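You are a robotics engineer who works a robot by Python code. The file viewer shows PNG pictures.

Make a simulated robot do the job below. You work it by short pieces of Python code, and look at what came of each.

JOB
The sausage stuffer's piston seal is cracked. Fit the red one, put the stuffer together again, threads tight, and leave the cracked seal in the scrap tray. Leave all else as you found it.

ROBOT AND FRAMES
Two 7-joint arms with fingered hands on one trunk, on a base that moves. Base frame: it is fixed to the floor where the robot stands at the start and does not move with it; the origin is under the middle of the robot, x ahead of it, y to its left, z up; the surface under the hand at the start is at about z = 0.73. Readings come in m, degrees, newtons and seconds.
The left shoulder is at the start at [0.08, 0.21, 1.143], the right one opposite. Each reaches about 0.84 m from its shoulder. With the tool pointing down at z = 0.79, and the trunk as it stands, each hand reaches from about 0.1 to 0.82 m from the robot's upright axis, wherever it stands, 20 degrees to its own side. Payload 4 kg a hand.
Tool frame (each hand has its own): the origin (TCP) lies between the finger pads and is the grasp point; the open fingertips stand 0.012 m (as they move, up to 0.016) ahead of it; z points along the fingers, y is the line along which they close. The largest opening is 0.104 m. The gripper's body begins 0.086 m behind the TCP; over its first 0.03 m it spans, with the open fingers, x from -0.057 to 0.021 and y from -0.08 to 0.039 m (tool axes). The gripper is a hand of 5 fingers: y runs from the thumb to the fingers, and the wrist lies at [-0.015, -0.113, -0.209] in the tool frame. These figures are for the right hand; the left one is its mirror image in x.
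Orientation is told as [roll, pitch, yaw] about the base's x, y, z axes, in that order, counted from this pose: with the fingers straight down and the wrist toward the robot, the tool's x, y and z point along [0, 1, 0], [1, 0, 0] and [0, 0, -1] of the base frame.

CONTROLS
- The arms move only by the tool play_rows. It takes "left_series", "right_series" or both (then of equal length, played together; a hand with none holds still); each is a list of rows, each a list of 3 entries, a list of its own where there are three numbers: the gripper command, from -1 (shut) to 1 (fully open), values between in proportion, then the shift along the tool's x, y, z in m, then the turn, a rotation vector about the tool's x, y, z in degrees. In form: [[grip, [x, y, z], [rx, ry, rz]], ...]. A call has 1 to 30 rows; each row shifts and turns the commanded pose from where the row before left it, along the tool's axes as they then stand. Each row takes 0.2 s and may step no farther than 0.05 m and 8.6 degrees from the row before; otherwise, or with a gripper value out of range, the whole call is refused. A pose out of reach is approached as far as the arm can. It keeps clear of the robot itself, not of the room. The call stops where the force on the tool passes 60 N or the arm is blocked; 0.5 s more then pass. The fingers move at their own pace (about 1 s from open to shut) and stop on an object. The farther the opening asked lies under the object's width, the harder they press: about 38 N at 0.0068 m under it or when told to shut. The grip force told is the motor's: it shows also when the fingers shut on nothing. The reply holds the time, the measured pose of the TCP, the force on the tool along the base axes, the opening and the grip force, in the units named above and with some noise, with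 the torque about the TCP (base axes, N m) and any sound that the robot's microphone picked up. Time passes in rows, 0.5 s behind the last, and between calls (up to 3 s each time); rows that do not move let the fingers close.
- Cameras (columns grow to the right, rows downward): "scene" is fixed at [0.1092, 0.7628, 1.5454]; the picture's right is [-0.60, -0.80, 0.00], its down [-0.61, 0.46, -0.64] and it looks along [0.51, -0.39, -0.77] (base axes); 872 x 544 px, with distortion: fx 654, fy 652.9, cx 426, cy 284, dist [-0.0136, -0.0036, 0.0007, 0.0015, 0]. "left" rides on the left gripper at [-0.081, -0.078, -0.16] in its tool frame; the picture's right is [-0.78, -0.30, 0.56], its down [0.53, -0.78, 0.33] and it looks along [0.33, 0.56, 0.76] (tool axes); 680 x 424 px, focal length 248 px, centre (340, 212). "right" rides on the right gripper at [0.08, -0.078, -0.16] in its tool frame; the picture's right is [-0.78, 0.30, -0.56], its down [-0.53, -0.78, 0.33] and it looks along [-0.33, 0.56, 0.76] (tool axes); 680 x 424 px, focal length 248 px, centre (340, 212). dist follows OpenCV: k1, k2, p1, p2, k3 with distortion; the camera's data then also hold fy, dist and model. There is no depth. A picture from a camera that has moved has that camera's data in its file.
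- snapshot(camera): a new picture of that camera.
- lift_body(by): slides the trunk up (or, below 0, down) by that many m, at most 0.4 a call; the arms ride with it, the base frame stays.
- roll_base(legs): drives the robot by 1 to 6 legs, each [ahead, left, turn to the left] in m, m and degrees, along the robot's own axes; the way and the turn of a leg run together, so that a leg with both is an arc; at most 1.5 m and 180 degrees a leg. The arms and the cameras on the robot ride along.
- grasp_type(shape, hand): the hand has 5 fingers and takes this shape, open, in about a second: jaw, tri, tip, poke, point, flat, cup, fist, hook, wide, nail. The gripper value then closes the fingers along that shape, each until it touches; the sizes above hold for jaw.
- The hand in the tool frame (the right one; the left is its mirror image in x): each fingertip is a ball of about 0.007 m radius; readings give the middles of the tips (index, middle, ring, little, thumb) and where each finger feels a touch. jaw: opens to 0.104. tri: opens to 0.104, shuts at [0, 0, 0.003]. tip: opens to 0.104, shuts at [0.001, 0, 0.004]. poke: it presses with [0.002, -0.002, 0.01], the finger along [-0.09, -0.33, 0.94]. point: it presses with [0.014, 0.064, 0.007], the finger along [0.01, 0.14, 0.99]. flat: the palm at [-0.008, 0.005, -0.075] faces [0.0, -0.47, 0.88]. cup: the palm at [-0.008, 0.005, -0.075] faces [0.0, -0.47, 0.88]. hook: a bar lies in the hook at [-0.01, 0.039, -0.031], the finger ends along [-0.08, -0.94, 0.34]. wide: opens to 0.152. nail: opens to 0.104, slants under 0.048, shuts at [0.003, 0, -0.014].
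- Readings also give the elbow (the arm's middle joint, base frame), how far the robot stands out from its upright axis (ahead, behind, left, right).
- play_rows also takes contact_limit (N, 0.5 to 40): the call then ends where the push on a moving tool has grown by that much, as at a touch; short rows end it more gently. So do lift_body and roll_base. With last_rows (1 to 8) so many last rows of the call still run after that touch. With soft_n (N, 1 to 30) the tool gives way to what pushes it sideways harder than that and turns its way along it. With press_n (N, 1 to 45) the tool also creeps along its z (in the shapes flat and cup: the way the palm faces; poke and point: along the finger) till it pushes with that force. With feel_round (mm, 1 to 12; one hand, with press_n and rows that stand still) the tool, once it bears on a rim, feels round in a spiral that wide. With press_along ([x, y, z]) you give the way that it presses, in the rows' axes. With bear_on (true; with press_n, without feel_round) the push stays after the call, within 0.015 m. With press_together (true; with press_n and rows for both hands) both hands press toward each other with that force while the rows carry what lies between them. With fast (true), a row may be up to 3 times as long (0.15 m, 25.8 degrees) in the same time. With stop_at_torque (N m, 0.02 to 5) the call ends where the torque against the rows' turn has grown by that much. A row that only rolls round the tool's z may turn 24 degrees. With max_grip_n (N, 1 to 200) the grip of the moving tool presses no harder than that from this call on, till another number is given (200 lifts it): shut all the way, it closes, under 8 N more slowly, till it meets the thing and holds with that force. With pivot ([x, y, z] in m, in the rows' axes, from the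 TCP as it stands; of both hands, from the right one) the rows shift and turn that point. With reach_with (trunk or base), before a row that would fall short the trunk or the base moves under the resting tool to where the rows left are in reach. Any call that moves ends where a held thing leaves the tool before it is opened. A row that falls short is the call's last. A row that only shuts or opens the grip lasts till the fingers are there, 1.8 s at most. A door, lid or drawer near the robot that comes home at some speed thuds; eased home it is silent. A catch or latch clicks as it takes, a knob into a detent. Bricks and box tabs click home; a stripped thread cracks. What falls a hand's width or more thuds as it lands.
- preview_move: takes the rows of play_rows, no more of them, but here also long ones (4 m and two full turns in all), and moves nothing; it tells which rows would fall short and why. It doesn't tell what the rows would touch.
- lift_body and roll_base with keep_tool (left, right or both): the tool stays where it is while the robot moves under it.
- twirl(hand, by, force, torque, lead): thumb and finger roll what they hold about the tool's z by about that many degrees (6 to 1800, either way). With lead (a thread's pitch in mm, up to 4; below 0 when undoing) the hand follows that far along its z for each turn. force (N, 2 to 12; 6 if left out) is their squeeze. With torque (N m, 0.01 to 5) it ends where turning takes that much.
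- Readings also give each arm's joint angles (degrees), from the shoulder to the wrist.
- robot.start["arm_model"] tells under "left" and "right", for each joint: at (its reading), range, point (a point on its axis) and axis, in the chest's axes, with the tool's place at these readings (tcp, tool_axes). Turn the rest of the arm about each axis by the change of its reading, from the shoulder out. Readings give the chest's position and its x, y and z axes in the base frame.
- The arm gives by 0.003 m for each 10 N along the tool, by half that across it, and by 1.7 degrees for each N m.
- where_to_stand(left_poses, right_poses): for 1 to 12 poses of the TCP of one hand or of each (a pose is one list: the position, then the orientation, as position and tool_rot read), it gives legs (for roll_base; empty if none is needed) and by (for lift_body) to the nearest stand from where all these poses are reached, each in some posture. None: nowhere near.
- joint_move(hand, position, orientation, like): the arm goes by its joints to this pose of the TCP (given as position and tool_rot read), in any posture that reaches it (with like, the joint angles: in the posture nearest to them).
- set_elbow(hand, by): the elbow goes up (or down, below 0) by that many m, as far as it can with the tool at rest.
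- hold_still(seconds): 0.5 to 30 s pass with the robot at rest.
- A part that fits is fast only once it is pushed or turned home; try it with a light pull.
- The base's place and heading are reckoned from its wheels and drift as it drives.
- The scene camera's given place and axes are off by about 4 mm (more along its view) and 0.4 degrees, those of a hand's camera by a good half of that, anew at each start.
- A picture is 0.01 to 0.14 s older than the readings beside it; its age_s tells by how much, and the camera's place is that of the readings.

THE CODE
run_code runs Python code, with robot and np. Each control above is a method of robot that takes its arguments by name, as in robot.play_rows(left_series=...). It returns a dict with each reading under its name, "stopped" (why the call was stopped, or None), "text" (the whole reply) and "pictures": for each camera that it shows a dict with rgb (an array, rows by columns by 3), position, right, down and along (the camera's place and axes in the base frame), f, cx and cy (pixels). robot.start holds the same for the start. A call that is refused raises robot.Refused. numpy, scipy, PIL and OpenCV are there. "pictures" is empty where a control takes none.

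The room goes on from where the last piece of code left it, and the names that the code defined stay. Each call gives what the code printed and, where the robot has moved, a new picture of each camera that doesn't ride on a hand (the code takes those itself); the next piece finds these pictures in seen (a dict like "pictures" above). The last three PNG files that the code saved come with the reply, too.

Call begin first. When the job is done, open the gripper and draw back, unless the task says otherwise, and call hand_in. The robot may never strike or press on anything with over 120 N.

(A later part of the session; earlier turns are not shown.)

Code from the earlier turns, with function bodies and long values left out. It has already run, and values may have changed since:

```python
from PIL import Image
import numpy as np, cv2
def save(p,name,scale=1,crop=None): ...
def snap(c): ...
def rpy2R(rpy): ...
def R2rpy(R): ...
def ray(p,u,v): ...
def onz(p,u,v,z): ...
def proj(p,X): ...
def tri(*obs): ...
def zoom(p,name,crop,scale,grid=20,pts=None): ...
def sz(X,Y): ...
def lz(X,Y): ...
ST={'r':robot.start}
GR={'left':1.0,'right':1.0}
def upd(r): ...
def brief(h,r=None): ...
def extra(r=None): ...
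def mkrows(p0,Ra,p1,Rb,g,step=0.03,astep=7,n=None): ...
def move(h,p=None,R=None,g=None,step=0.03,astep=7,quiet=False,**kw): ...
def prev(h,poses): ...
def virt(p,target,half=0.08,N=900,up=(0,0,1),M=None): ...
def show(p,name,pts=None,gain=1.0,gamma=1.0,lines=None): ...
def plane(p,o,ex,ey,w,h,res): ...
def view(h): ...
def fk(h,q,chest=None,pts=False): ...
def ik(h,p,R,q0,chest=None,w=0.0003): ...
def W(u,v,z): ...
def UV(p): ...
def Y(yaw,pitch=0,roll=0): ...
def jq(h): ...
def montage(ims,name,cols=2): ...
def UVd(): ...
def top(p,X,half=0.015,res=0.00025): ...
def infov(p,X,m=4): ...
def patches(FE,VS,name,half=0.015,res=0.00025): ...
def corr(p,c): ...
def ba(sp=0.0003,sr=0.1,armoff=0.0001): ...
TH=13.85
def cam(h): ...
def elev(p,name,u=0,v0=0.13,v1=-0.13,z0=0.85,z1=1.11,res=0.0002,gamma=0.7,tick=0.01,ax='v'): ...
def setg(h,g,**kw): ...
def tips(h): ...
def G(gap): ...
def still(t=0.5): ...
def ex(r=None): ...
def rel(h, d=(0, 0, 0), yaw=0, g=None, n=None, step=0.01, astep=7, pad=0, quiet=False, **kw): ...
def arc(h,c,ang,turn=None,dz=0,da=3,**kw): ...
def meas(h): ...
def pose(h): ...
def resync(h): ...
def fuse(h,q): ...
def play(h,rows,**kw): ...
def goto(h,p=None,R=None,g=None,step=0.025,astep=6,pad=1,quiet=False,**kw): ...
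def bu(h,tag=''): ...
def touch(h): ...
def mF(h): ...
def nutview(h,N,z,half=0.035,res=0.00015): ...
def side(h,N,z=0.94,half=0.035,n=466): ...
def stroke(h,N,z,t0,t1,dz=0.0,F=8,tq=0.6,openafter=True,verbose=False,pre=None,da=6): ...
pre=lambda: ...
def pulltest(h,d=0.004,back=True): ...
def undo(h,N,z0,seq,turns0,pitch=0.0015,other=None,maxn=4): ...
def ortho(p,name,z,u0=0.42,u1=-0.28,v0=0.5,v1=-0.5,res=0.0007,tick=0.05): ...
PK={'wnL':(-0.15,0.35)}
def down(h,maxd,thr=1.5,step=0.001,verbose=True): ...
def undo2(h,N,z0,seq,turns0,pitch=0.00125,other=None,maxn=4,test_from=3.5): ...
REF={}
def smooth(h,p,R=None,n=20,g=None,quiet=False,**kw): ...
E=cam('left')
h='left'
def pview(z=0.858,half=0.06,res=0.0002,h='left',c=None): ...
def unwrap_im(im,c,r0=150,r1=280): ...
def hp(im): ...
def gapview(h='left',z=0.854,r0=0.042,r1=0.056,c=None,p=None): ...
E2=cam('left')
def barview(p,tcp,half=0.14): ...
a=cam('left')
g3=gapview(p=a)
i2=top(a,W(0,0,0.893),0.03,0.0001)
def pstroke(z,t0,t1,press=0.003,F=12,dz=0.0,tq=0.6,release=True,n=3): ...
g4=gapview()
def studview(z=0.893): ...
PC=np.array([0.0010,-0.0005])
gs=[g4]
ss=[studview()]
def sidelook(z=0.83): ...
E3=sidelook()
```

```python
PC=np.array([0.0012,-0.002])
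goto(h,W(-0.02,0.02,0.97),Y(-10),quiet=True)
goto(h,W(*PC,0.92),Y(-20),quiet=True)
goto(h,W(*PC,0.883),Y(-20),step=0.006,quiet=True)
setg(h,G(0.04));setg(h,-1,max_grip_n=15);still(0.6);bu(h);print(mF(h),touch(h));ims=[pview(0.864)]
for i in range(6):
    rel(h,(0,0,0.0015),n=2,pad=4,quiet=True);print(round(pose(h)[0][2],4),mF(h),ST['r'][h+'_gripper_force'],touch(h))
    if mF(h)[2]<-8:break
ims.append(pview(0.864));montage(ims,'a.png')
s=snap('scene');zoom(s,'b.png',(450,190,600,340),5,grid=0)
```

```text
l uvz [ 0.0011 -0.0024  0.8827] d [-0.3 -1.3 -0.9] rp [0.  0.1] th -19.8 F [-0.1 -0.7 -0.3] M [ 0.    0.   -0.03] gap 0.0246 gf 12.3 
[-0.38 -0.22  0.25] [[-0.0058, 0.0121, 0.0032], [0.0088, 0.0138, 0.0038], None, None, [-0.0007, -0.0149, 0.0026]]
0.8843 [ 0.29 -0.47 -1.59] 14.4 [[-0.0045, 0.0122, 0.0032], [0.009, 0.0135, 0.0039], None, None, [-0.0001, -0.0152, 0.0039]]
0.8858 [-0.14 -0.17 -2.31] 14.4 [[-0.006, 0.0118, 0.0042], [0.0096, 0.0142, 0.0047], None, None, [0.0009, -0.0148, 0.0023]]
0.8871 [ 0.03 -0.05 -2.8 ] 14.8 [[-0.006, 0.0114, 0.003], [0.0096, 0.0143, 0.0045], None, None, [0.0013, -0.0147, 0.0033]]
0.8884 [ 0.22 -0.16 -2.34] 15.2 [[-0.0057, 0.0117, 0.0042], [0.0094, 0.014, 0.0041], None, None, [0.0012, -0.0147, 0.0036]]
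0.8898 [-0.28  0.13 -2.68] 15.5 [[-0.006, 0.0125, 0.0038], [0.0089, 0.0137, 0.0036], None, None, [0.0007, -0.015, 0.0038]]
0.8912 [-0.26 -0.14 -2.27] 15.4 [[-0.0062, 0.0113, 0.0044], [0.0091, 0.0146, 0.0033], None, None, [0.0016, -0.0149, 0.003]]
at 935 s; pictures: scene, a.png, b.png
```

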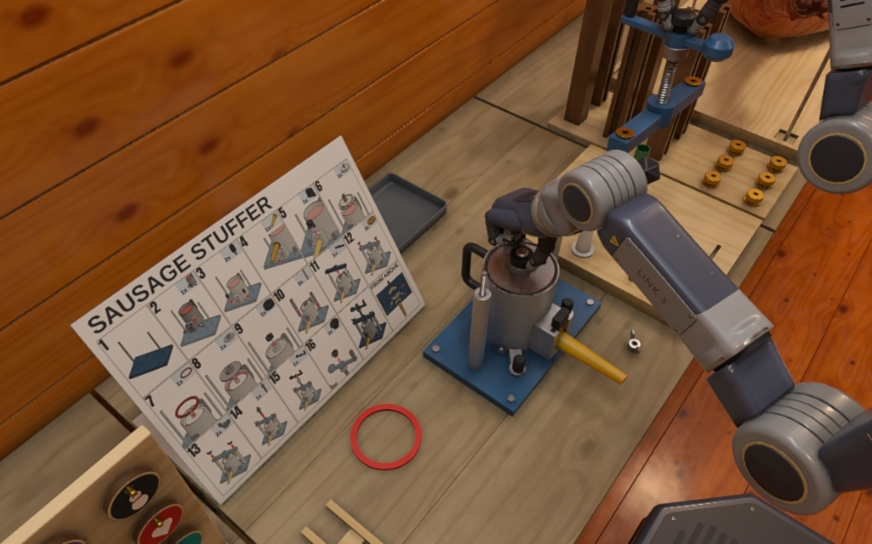

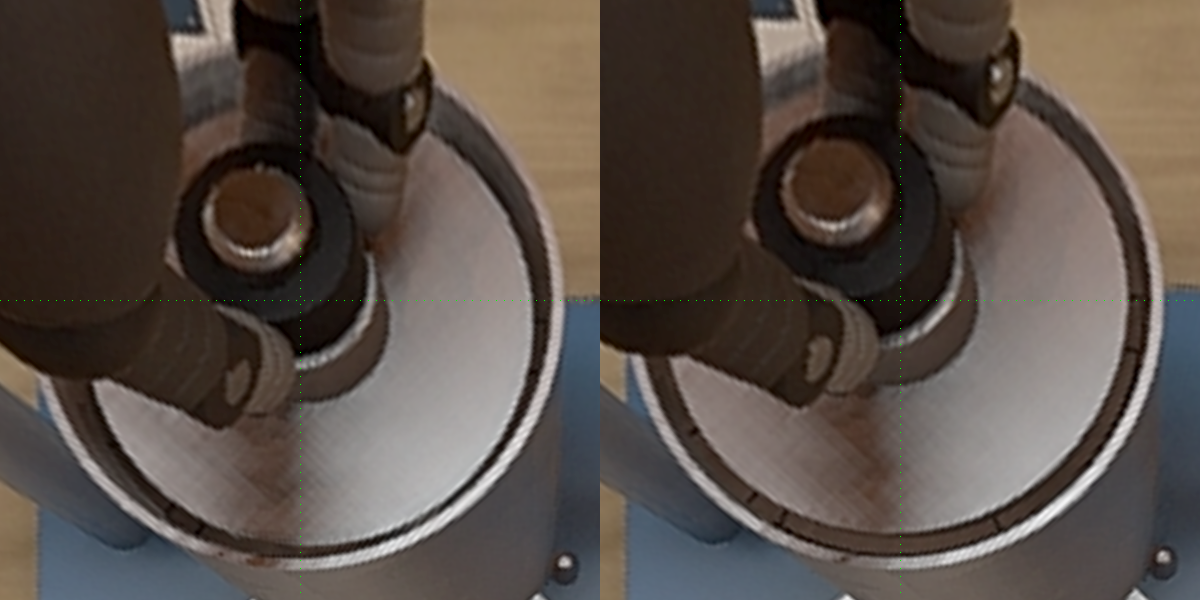

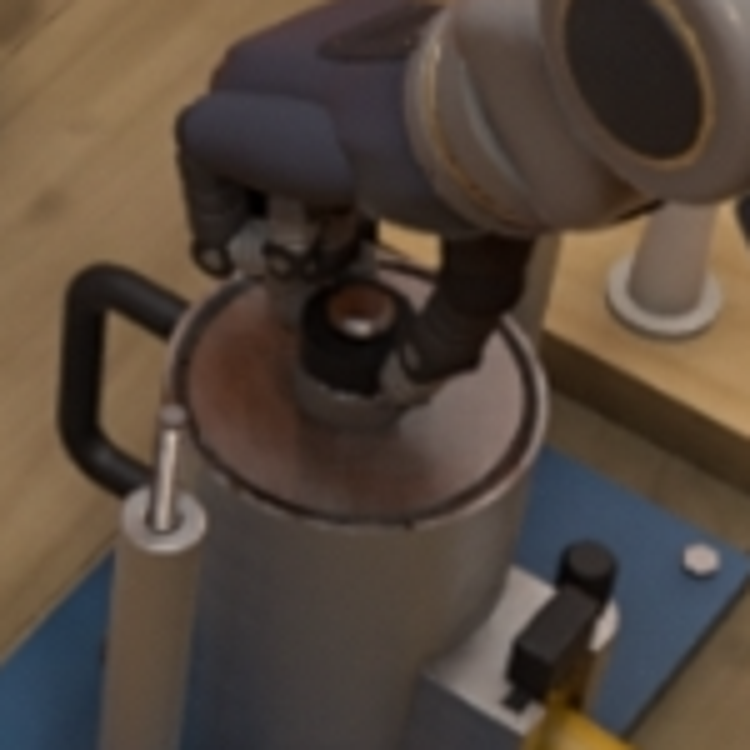

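```python
goto(h,W(*PC,0.883),Y(-20),step=0.002,quiet=True);setg(h,G(0.05))
def servo(h,yaw,Fz,zmin,klat=0.00022,kz=0.0004,astep=2.5,tq=0.9,pad=3,tag=''):
    F=mF(h) if h+'_mean force' in ST['r'] else np.zeros(3)
    d=np.array([klat*F[0] if abs(F[0])>0.6 else 0,klat*F[1] if abs(F[1])>0.6 else 0,np.clip(kz*(F[2]-Fz),-0.002,0.002)])
    if meas(h)[0][2]<zmin: d[2]=max(d[2],0)
    kw={'stop_at_torque':tq} if yaw else {}
    r=rel(h,tuple(d),yaw=yaw,astep=astep,pad=pad,quiet=True,**kw)
    print(tag,'th %.1f'%(r[h+'_tool_rot'][2]-TH),'m',UV(meas(h)[0]),'F',mF(h) if h+'_mean force' in r else None,'Mz',r[h+'_moment'][2],'gap',r[h+'_finger_gap'],'gf',r[h+'_gripper_force'],r['stopped'] or '',[l for l in r['text'].split('\n') if 'sound' in l or 'heard' in l] or '')
    return r
PC=np.array([0.0008,-0.0012])
goto(h,W(*PC,0.8865),Y(-45),quiet=True)
setg(h,G(0.04));setg(h,-1,max_grip_n=38);still(0.6);bu(h);print(touch(h))
for i in range(6): servo(h,0,15,0.879)
print(touch(h))
for i in range(14):
    r=servo(h,4,15,0.879)
    if r['stopped']: break
print(touch(h));Image.fromarray(pview(0.864)).save('a.png')
```

```text
l uvz [ 0.0006 -0.0013  0.8864] d [-0.6 -0.9  0.5] rp [-0.1  0. ] th -45.0 F [-2.7 -0.1 -0.4] M [-0.02  0.   -0.06] gap 0.019 gf 38.4 
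[[-0.0079, 0.0128, 0.0035], [0.0073, 0.0155, 0.0038], None, None, [0.002, -0.0135, 0.002]]
 th -45.0 m [ 0.     -0.0005  0.8868] F [-4.38  1.74  2.03] Mz 0.08 gap 0.0156 gf 38.2  
 th -45.0 m [-0.      0.0002  0.8862] F [-2.39  2.75  5.28] Mz 0.01 gap 0.0163 gf 38.0  
 th -45.0 m [-0.0003  0.0002  0.8859] F [-1.65  1.63  6.57] Mz 0.0 gap 0.0164 gf 37.7  
 th -44.9 m [-0.0001  0.0003  0.8857] F [-2.77  1.37 10.22] Mz 0.03 gap 0.0162 gf 37.7  
 th -44.9 m [-0.0001 -0.0002  0.8855] F [-1.51  1.13 12.9 ] Mz 0.05 gap 0.0162 gf 38.4  
 th -44.9 m [-0.0001 -0.0002  0.8854] F [-2.01  0.91 14.68] Mz 0.03 gap 0.0163 gf 38.1  
[[-0.0095, 0.0134, 0.0034], [0.0056, 0.0158, 0.009], None, None, [-0.0019, -0.0136, 0.0019]]
 th -41.6 m [-0.0026 -0.0035  0.8839] F [-3.22 -0.36 13.38] Mz -0.19 gap 0.0186 gf 38.5  
 th -37.1 m [-0.0006  0.0007  0.8841] F [-0.09 -0.41 12.27] Mz 0.04 gap 0.0175 gf 38.0  
 th -33.8 m [-0.0013 -0.0014  0.883 ] F [-1.43 -1.97 13.96] Mz -0.08 gap 0.0189 gf 38.5  
 th -29.1 m [-0.0004 -0.0017  0.884 ] F [-0.75 -0.39 13.96] Mz 0.01 gap 0.0188 gf 38.6  
 th -25.5 m [ 0.0004 -0.0029  0.884 ] F [ 0.03 -2.58 13.23] Mz -0.05 gap 0.0189 gf 38.6  
 th -21.4 m [ 0.0006 -0.0032  0.8836] F [-0.83 -0.83 15.33] Mz -0.03 gap 0.0189 gf 37.7  
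 th -17.6 m [ 0.0007 -0.0034  0.8835] F [-0.28 -2.35 14.81] Mz -0.01 gap 0.0187 gf 37.8  
 th -13.5 m [-0.0014 -0.004   0.8834] F [ 0.22 -2.26 14.85] Mz -0.08 gap 0.0184 gf 38.8  
 th -9.3 m [-0.0011 -0.0042  0.8833] F [ 0.82 -1.7  14.9 ] Mz -0.07 gap 0.0184 gf 38.0  
 th -5.5 m [-0.0009 -0.0042  0.8833] F [ 1.54 -1.14 15.4 ] Mz -0.08 gap 0.0184 gf 38.3  
 th -1.4 m [-0.0009 -0.0048  0.8836] F [ 1.93 -0.85 13.32] Mz -0.11 gap 0.0184 gf 37.7  
 th 2.7 m [-0.0006 -0.0051  0.8835] F [ 1.58 -0.3  14.53] Mz -0.17 gap 0.0184 gf 37.9  
 th 6.7 m [ 0.0008 -0.0041  0.8827] F [ 0.72 -0.56 15.18] Mz -0.09 gap 0.0188 gf 37.8  
 th 10.5 m [ 0.0011 -0.0052  0.8827] F [ 1.59  0.74 15.3 ] Mz -0.21 gap 0.0192 gf 38.0  
[[-0.0042, 0.0128, 0.0029], [0.0057, 0.016, 0.0029], None, None, [0.0032, -0.0142, 0.0017]]
at 966 s; pictures: scene, a.png
```

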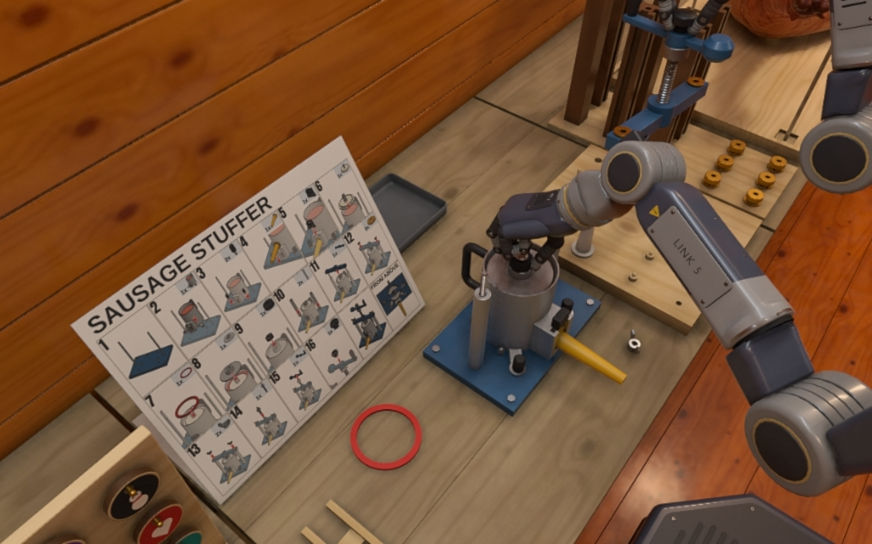

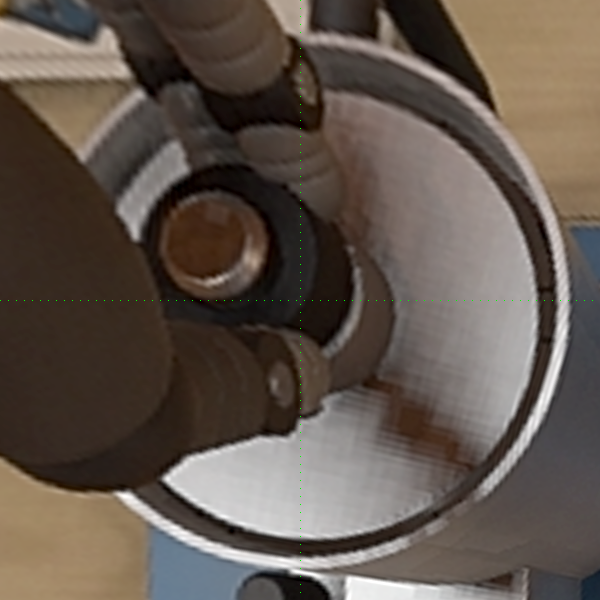

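```python
gA=gapview()
for i in range(11):
    r=servo(h,4,15,0.879)
    if r['stopped']: break
print(touch(h));gB=gapview();montage([gA,gB],'b.png',1);Image.fromarray(pview(0.864)).save('a.png');jq(h)
```

```text
th 14.5 m [ 0.0022 -0.0056  0.8789] F [ 2.73 -0.88 11.92] Mz -0.03 gap 0.016 gf 38.1  
 l uvz [ 0.0073 -0.0026  0.8821] d [0. 0. 0.] rp [ 0.4 -1.4] th 14.8 F [8.1 0.3 2.5] M [ 0.01 -0.07 -0.04] gap 0.0042 gf 38.1 STOP stopped in row 1 (left hand): the held thing left the tool; the commanded pose is now the measured one
  > left_touch: [-, [0.005, -0.0029, 0.0053], -, -, -]
  > right_touch: [[0.0112, 0.0177, 0.0016], [-0.0077, 0.0088, 0.0025], -, -, [0.0007, -0.0119, -0.0027]]
  > stopped in row 1 (left hand): the held thing left the tool; the commanded pose is now the measured one
 th 14.8 m [ 0.0073 -0.0026  0.8821] F None Mz -0.04 gap 0.0042 gf 38.1 stopped in row 1 (left hand): the held thing left the tool; the commanded pose is now the measured one 
[None, [0.005, -0.0029, 0.0053], None, None, None]
  q [-27.3, 28.8, 0.2, 73.0, -25.9, -72.9, 42.7] elbow [-0.3759  0.1148  1.0092]
at 968 s; pictures: scene, b.png, a.png
```

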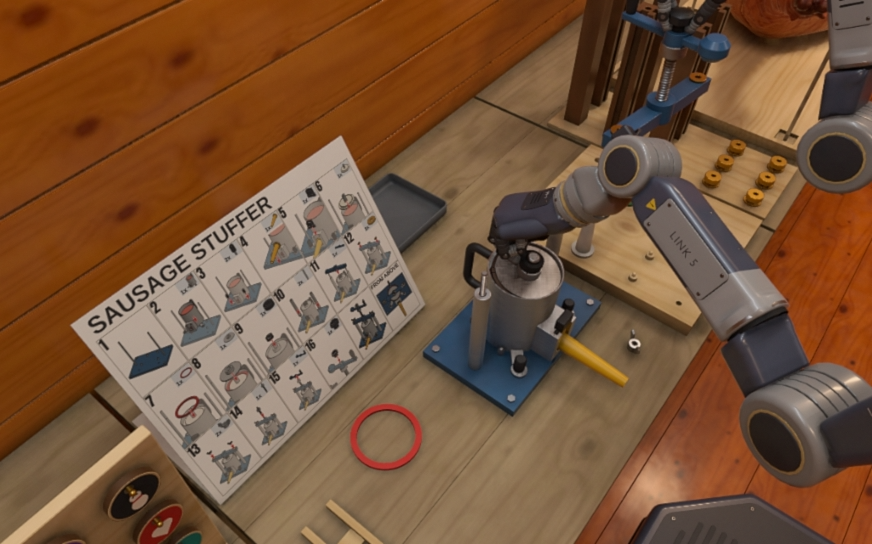

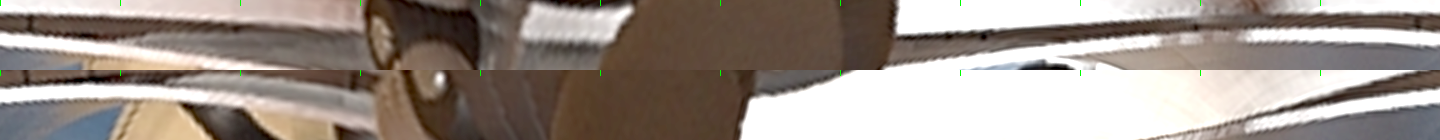

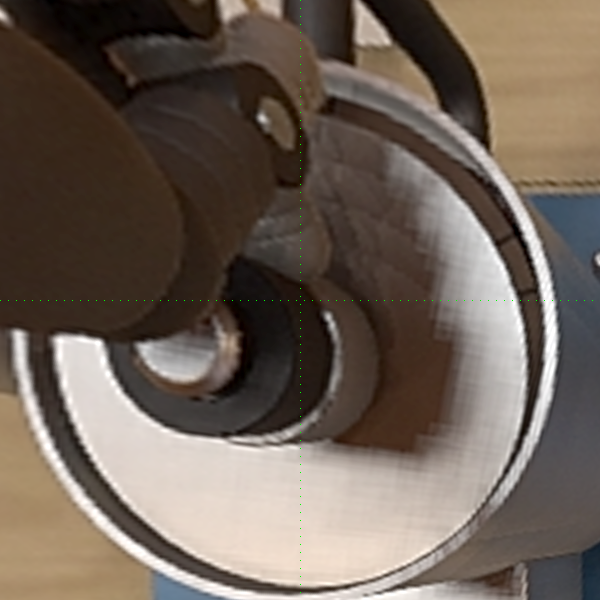

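```python
tips('left')
rel(h,(0.006,0.001,0.001),n=4,pad=1,max_grip_n=5)
rel(h,(0.008,0.002,0.002),n=4,pad=1)
rel(h,(0.003,0,0.03),n=5,pad=1)
setg(h,G(0.05))
b3=cam('right');bu('right');tips('right')
save(b3,'a.png',1.5)
s=snap('scene');zoom(s,'b.png',(430,0,760,420),3,grid=0)
```

```text
tips [[-0.0051, -0.0042, -0.0028], [0.0087, 0.0013, -0.0013], [0.0264, -0.0044, -0.0647], [0.0374, -0.0059, -0.0699], [-0.0136, 0.0195, -0.0137]] gap 0.0042
 l uvz [ 0.01   -0.0014  0.8795] d [ 0.4 -0.2 -0.1] rp [ 0.5 -0.8] th 15.0 F [ 2.9 -1.5 -0.2] M [0.01 0.01 0.03] gap 0.0022 gf 5.2 
  > left_touch: [-, [0.0078, 0.002, 0.0025], -, -, -]
  > right_touch: [[0.0103, 0.0175, 0.0009], [-0.0093, 0.0086, 0.0019], -, -, [0.0008, -0.012, -0.0022]]
 l uvz [0.0182 0.0006 0.8816] d [ 0.2 -0.   0.1] rp [ 0.6 -0.8] th 15.0 F [ 1.2  1.  -0.8] M [ 0.    0.01 -0.03] gap 0.0 gf 5.1 
  > left_touch: [-, [0.0068, -0.0036, 0.0032], -, -, -]
  > right_touch: [[0.01, 0.0175, 0.0017], [-0.0088, 0.0089, 0.0014], -, -, [0.0009, -0.0127, -0.0028]]
 l uvz [0.0208 0.0007 0.9115] d [-0.8  0.2 -0.1] rp [ 0.6 -0.8] th 15.0 F [-0.4 -0.4  0.1] M [0.02 0.03 0.  ] gap 0.0 gf 4.7 
  > right_touch: [[0.0105, 0.019, -0.0001], [-0.0089, 0.0091, 0.0013], -, -, [0.0011, -0.0127, -0.003]]
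 r uvz [-0.0301 -0.2903  1.1152] d [-0.5 -0.5 -1.8] rp [0. 0.] th 0.1 F [-1.4 -0.5 -9.1] M [-0.02 -0.    0.  ] gap 0.0105 gf 22.2 
  tips [[0.0097, 0.0147, 0.0034], [-0.0095, 0.0065, 0.0007], [-0.0252, -0.0041, -0.065], [-0.0366, -0.0063, -0.0698], [0.0002, -0.0106, 0.0019]] gap 0.0105
at 974 s; pictures: scene, a.png, b.png
```

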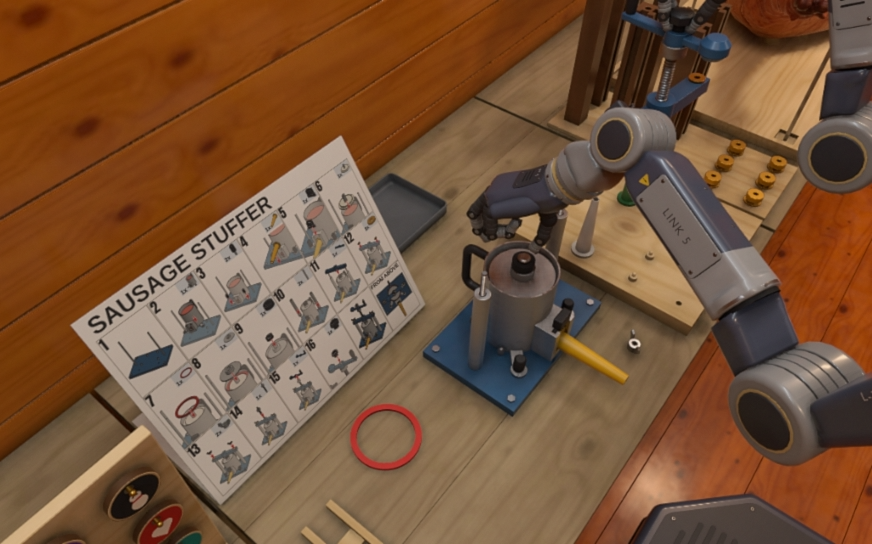

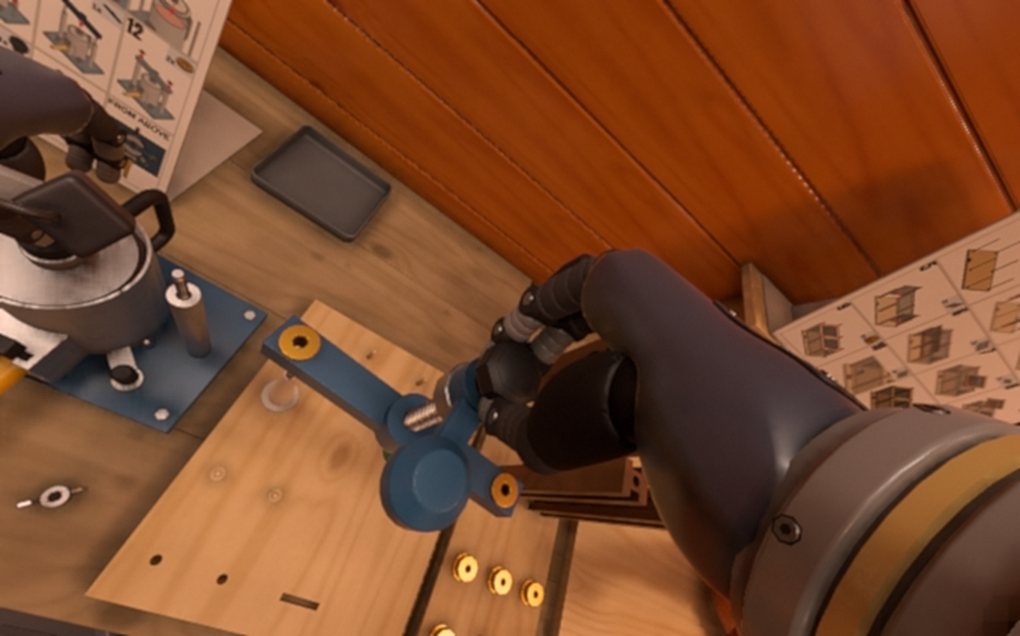

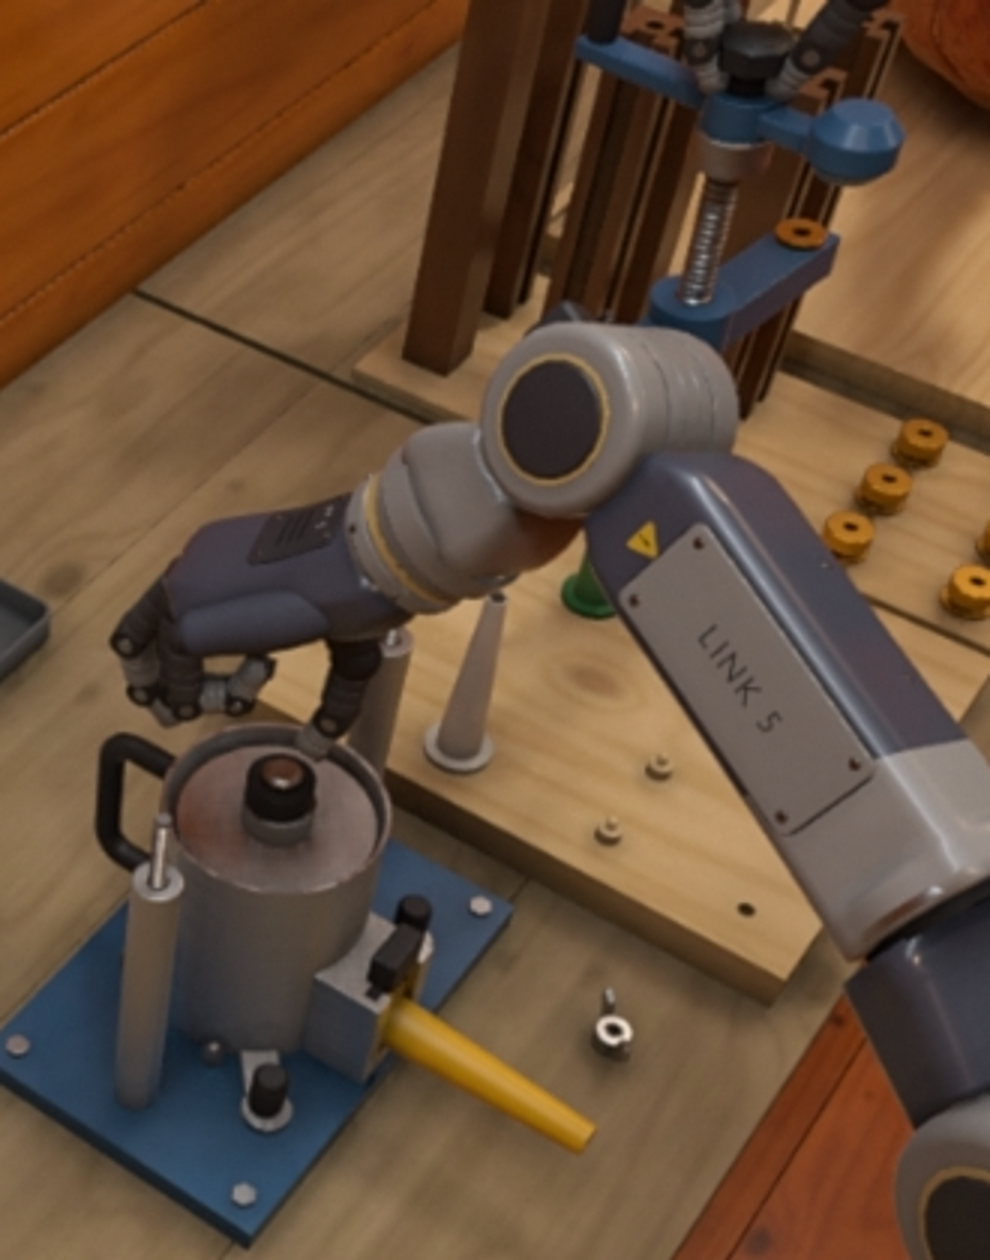

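```python
def rt(): 
    t=ST['r']['right_fingertips'];print('   R tips',t[0],t[1],t[4],ST['r']['right_finger_gap'],ST['r']['right_gripper_force'],'t',ST['r']['time_s'])
setg('right',-1,max_grip_n=15);rt()
PC=np.array([-0.0015,-0.001]);PK['piston']=(-0.155,0.115)
goto(h,W(*PC,0.912),Y(-15),quiet=True);i1=studview()
goto(h,W(*PC,0.8825),Y(-15),step=0.008,quiet=True)
setg(h,-1,max_grip_n=12);bu(h);print(touch(h));rt()
r=rel(h,(0,0,0.012),n=4,contact_limit=6)
if not r['stopped']:
    r=rel(h,(0,0,0.04),n=5)
rt();i2=pview(0.91);montage([i1,i2],'a.png')
s=snap('scene');zoom(s,'b.png',(450,170,600,340),5,grid=0)
```

```text
R tips [0.0097, 0.0147, 0.0034] [-0.0095, 0.0065, 0.0007] [-0.0006, -0.0098, 0.0019] 0.0101 15.0 t 975.2
 l uvz [-0.0015 -0.0007  0.8827] d [0.4 0.4 1. ] rp [ 0.  -0.1] th -15.2 F [ 0.5 -0.5 -0.2] M [ 0.    0.   -0.02] gap 0.023 gf 6.0 
[[-0.0058, 0.0101, 0.0036], [0.0072, 0.011, 0.0033], None, None, [0.0008, -0.0183, 0.0021]]
   R tips [0.0107, 0.0173, 0.0041] [-0.0093, 0.0071, 0.0013] [-0.0001, -0.0102, 0.0015] 0.0105 14.8 t 979.8
 l uvz [-0.0015 -0.0006  0.8945] d [-0.1  0.3 -1. ] rp [ 0.  -0.1] th -15.2 F [ 0.4  0.3 -1.8] M [0. 0. 0.] gap 0.0214 gf 11.9 
  > left_touch: [[-0.0058, 0.0101, 0.0043], [0.0076, 0.0125, 0.0045], -, -, [0.0006, -0.017, 0.0026]]
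  > right_touch: [[0.0101, 0.0183, 0.0007], [-0.0078, 0.0097, 0.0018], -, -, [0.0009, -0.0125, -0.0032]]
 l uvz [-0.0015 -0.0008  0.9346] d [-0.1 -0.7 -0.1] rp [ 0.  -0.1] th -15.2 F [ 0.1 -0.1 -2.4] M [-0.01  0.    0.03] gap 0.0204 gf 11.9 
  > left_touch: [[-0.0053, 0.0103, 0.0038], [0.0073, 0.0121, 0.0035], -, -, [0.0004, -0.0167, 0.0026]]
  > right_touch: [[0.0094, 0.0181, 0.0006], [-0.0084, 0.0104, 0.0016], -, -, [0.0015, -0.0128, -0.0033]]
   R tips [0.0097, 0.0153, 0.0039] [-0.0084, 0.0069, 0.0018] [-0.0008, -0.0108, 0.0016] 0.0097 15.1 t 982.6
at 983 s; pictures: scene, a.png, b.png
```

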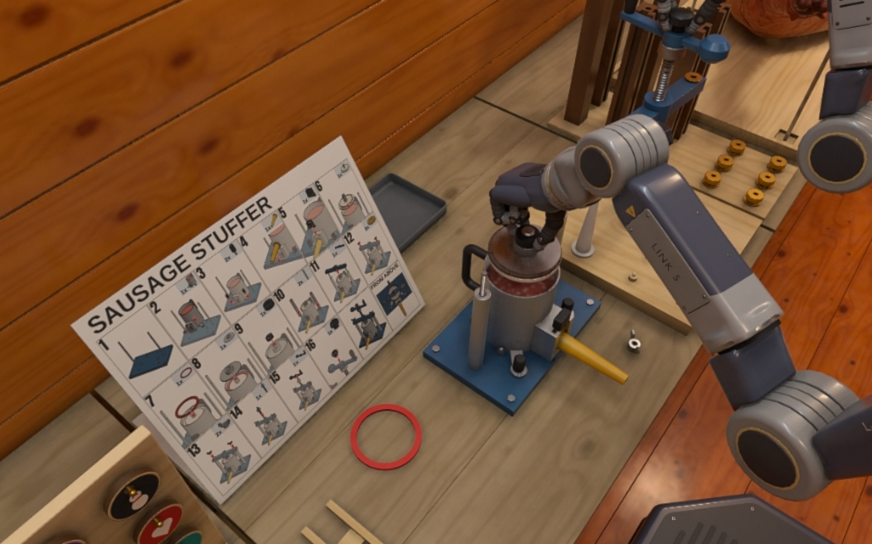

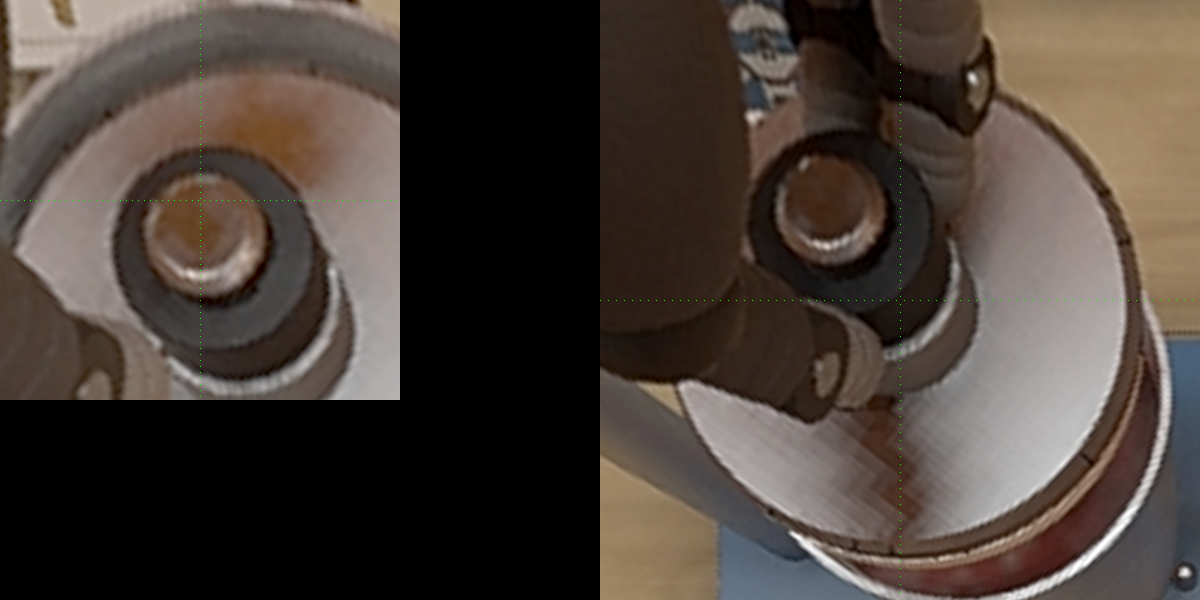

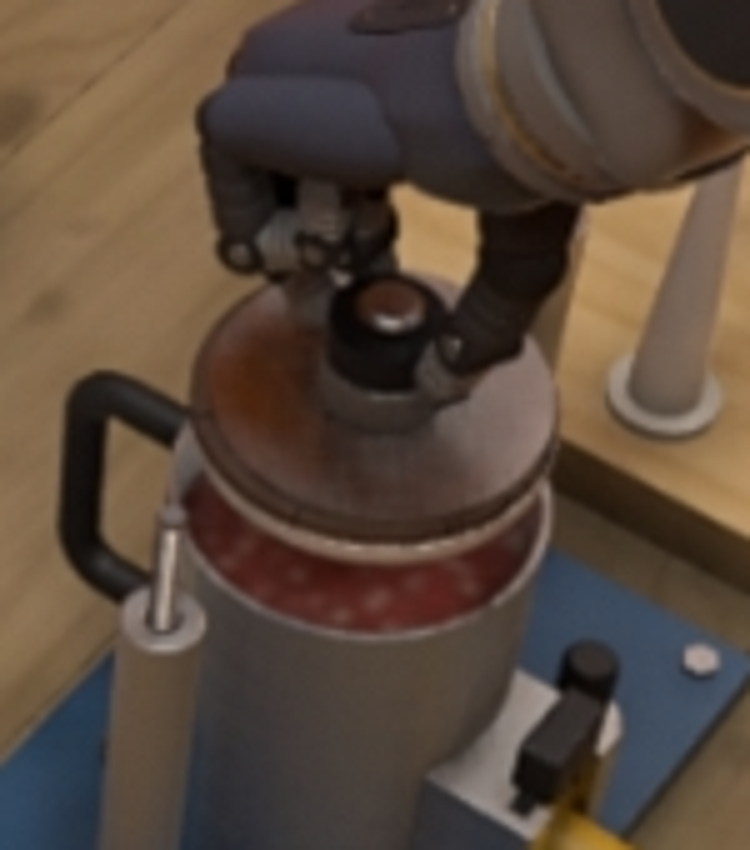

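```python
goto(h,W(-0.12,0.04,0.935),Y(-15),step=0.02,quiet=True,pad=0)
goto(h,W(*PK['piston'],0.88),Y(-15),step=0.02,quiet=True,pad=0)
goto(h,W(*PK['piston'],0.79),Y(-15),step=0.02);rt()
r=goto(h,W(*PK['piston'],0.755),Y(-15),step=0.003,contact_limit=3);rt()
s=snap('scene');zoom(s,'b.png',(480,360,680,540),4,grid=0)
Image.fromarray(pview(0.745,c=PK['piston'])).save('a.png')
```

```text
l uvz [-0.1552  0.1148  0.7907] d [-0.7 -0.3  1.1] rp [0.  0.3] th -14.8 F [-0.2  0.9 -2.6] M [-0.    0.04 -0.02] gap 0.021 gf 11.2 
  > left_touch: [[-0.0061, 0.0106, 0.0036], [0.0081, 0.012, 0.0034], -, -, [0.0025, -0.0178, 0.0026]]
  > right_touch: [[0.0102, 0.0184, 0.0007], [-0.0078, 0.0107, 0.0025], -, -, [0.0012, -0.014, -0.0039]]
   R tips [0.0097, 0.0153, 0.0039] [-0.0084, 0.0069, 0.0018] [-0.0008, -0.0108, 0.0016] 0.01 14.9 t 987.4
 l uvz [-0.155   0.1157  0.7594] d [0. 0. 0.] rp [0.  0.3] th -14.8 F [ 0.6  1.1 -0.6] M [ 0.02 -0.04 -0.01] gap 0.02 gf 12.0 STOP stopped in row 12 (left hand): the force on the tool changed by as much as was asked; the commanded pose now lies on the row's line, as far along as the tool got
  > left_touch: [[-0.0057, 0.0098, 0.0039], [0.0077, 0.0116, 0.0068], -, -, [0.0007, -0.0174, 0.0036]]
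  > right_touch: [[0.0097, 0.0188, 0.001], [-0.0084, 0.0098, 0.001], -, -, [0.0, -0.0136, -0.0036]]
  > stopped in row 12 (left hand): the force on the tool changed by as much as was asked; the commanded pose now lies on the row's line, as far along as the tool got
   R tips [0.0115, 0.015, 0.004] [-0.0084, 0.0069, 0.0018] [-0.0008, -0.0108, 0.0016] 0.0095 15.0 t 990.4
at 990 s; pictures: scene, b.png, a.png
```

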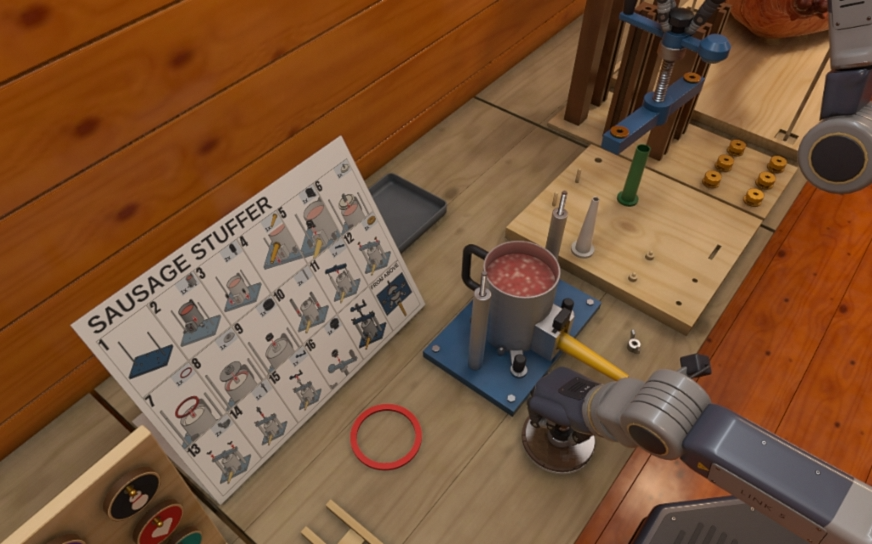

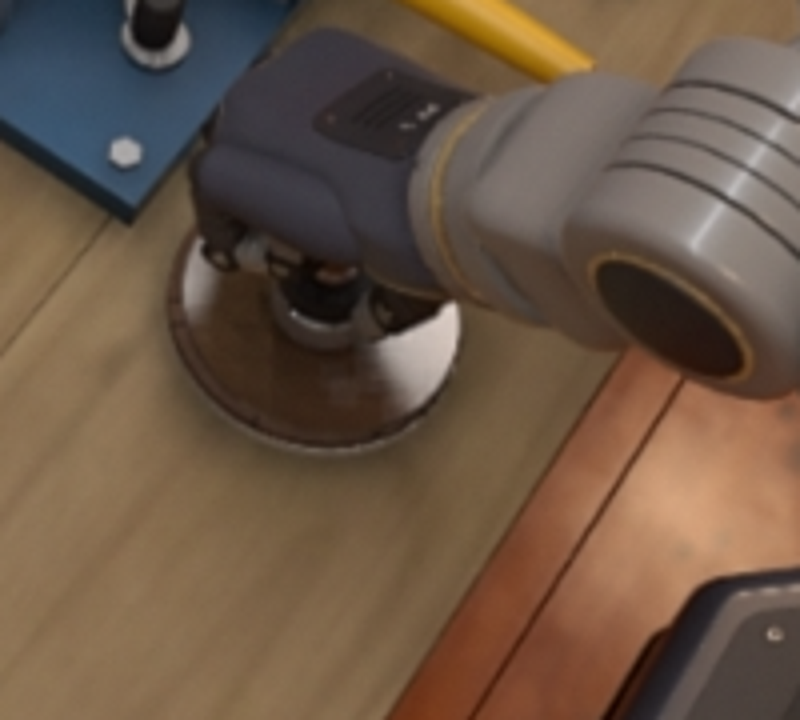

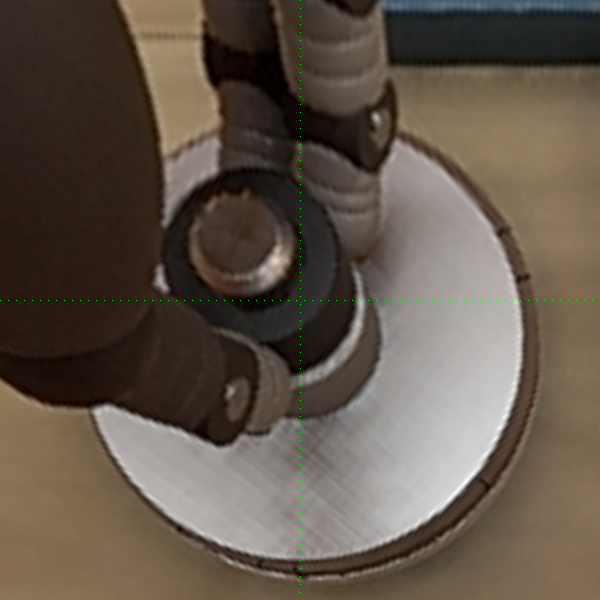

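```python
rel(h,(0,0,-0.0007),n=1,quiet=True);setg(h,G(0.05))
goto(h,W(-0.155,0.125,0.85),Y(-15),step=0.03,quiet=True,pad=0)
goto(h,W(-0.10,0.15,0.99),Y(-8,-40),step=0.03,quiet=True)
smooth('right',W(0.0,0.0,1.118),Y(8),n=24);rt()
pl,pr=cam('left'),cam('right')
def barpics(pl,pr,zw):
    a=elev(pl,None,z0=0.91,z1=1.03);b=ortho(pr,None,zw,u0=0.045,u1=-0.045,v0=0.13,v1=-0.13,res=0.0002,tick=0.01)
    montage([a,b[:,:1300]],'a.png',1)
barpics(pl,pr,1.118-1.0469+0.925)
```

```text
r uvz [ 0.0003 -0.0006  1.1189] d [ 0.4 -0.9 -1.6] rp [0.2 0.1] th 8.0 F [-0.3  0.8 -9.9] M [-0.01  0.02 -0.01] gap 0.0088 gf 15.5 
  > right_touch: [[0.0103, 0.0185, 0.002], [-0.0075, 0.0099, 0.0029], -, -, [0.0012, -0.0123, -0.0024]]
   R tips [0.0102, 0.0161, 0.005] [-0.0084, 0.0069, 0.0018] [0.0011, -0.011, 0.002] 0.0088 15.5 t 1002.5
at 1003 s; pictures: scene, a.png
```

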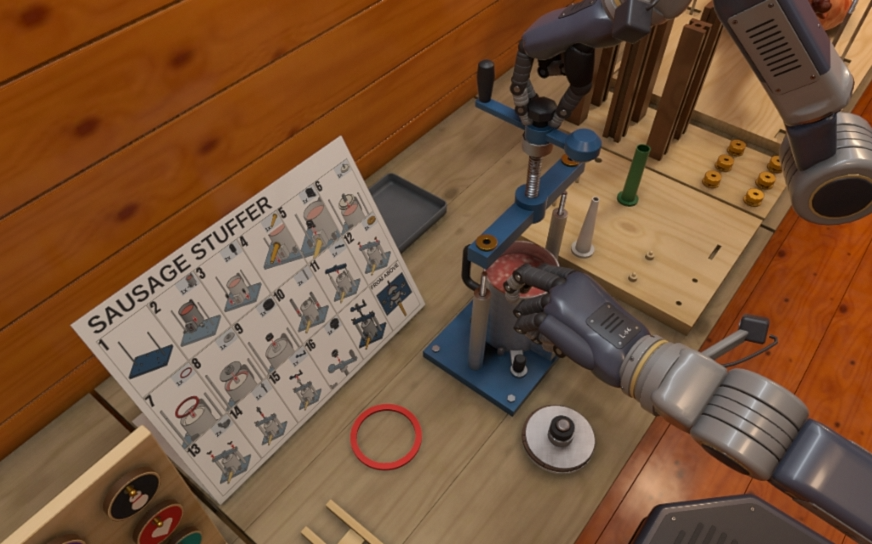

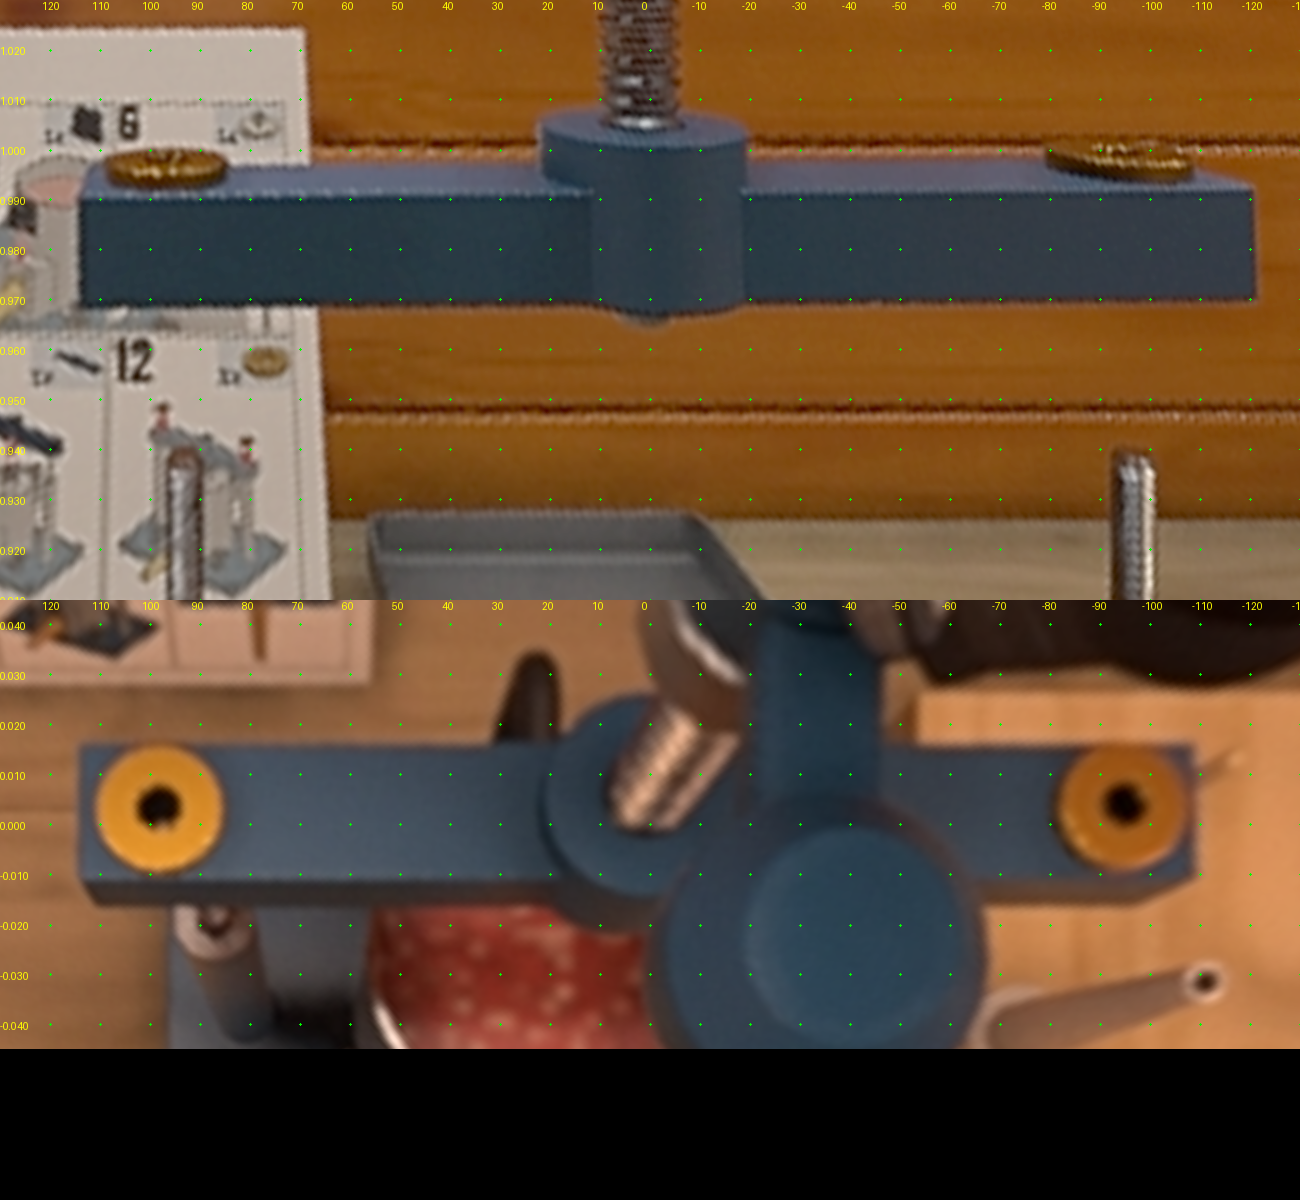

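```python
smooth('right',pose('right')[0]+W(-0.0007,-0.0027,0)-W(0,0,0)+[0,0,-0.030],n=8);rt()
pl,pr=cam('left'),cam('right');ps=snap('scene')
def barpics(pl,pr,zw,ps=None):
    a=elev(pl,None,z0=0.90,z1=0.99);b=ortho(pr,None,zw,u0=0.045,u1=-0.045,v0=0.13,v1=-0.13,res=0.0002,tick=0.01)
    montage([a,b[:a.shape[0],:1300]],'a.png',1)
    if ps is not None:
        f=lambda p:np.array(Image.fromarray(p['rgb']).crop((450,160,600,310)).resize((750,750),Image.BICUBIC))
        montage([f(REF['in'][3]),f(ps)],'b.png')
barpics(pl,pr,pose('right')[0][2]-1.0469+0.925,ps)
```

```text
r uvz [-0.0003 -0.0035  1.0893] d [ 0.1 -0.4 -1.7] rp [0.2 0.2] th 8.0 F [-0.1 -0.2 -9.5] M [-0.02  0.    0.01] gap 0.0088 gf 15.0 
  > right_touch: [[0.0101, 0.0185, 0.0022], [-0.008, 0.0103, 0.0031], -, -, [0.0009, -0.0116, -0.0026]]
   R tips [0.0102, 0.0161, 0.005] [-0.0084, 0.0069, 0.0018] [0.0011, -0.011, 0.002] 0.0088 15.0 t 1004.4
at 1004 s; pictures: scene, a.png, b.png
```

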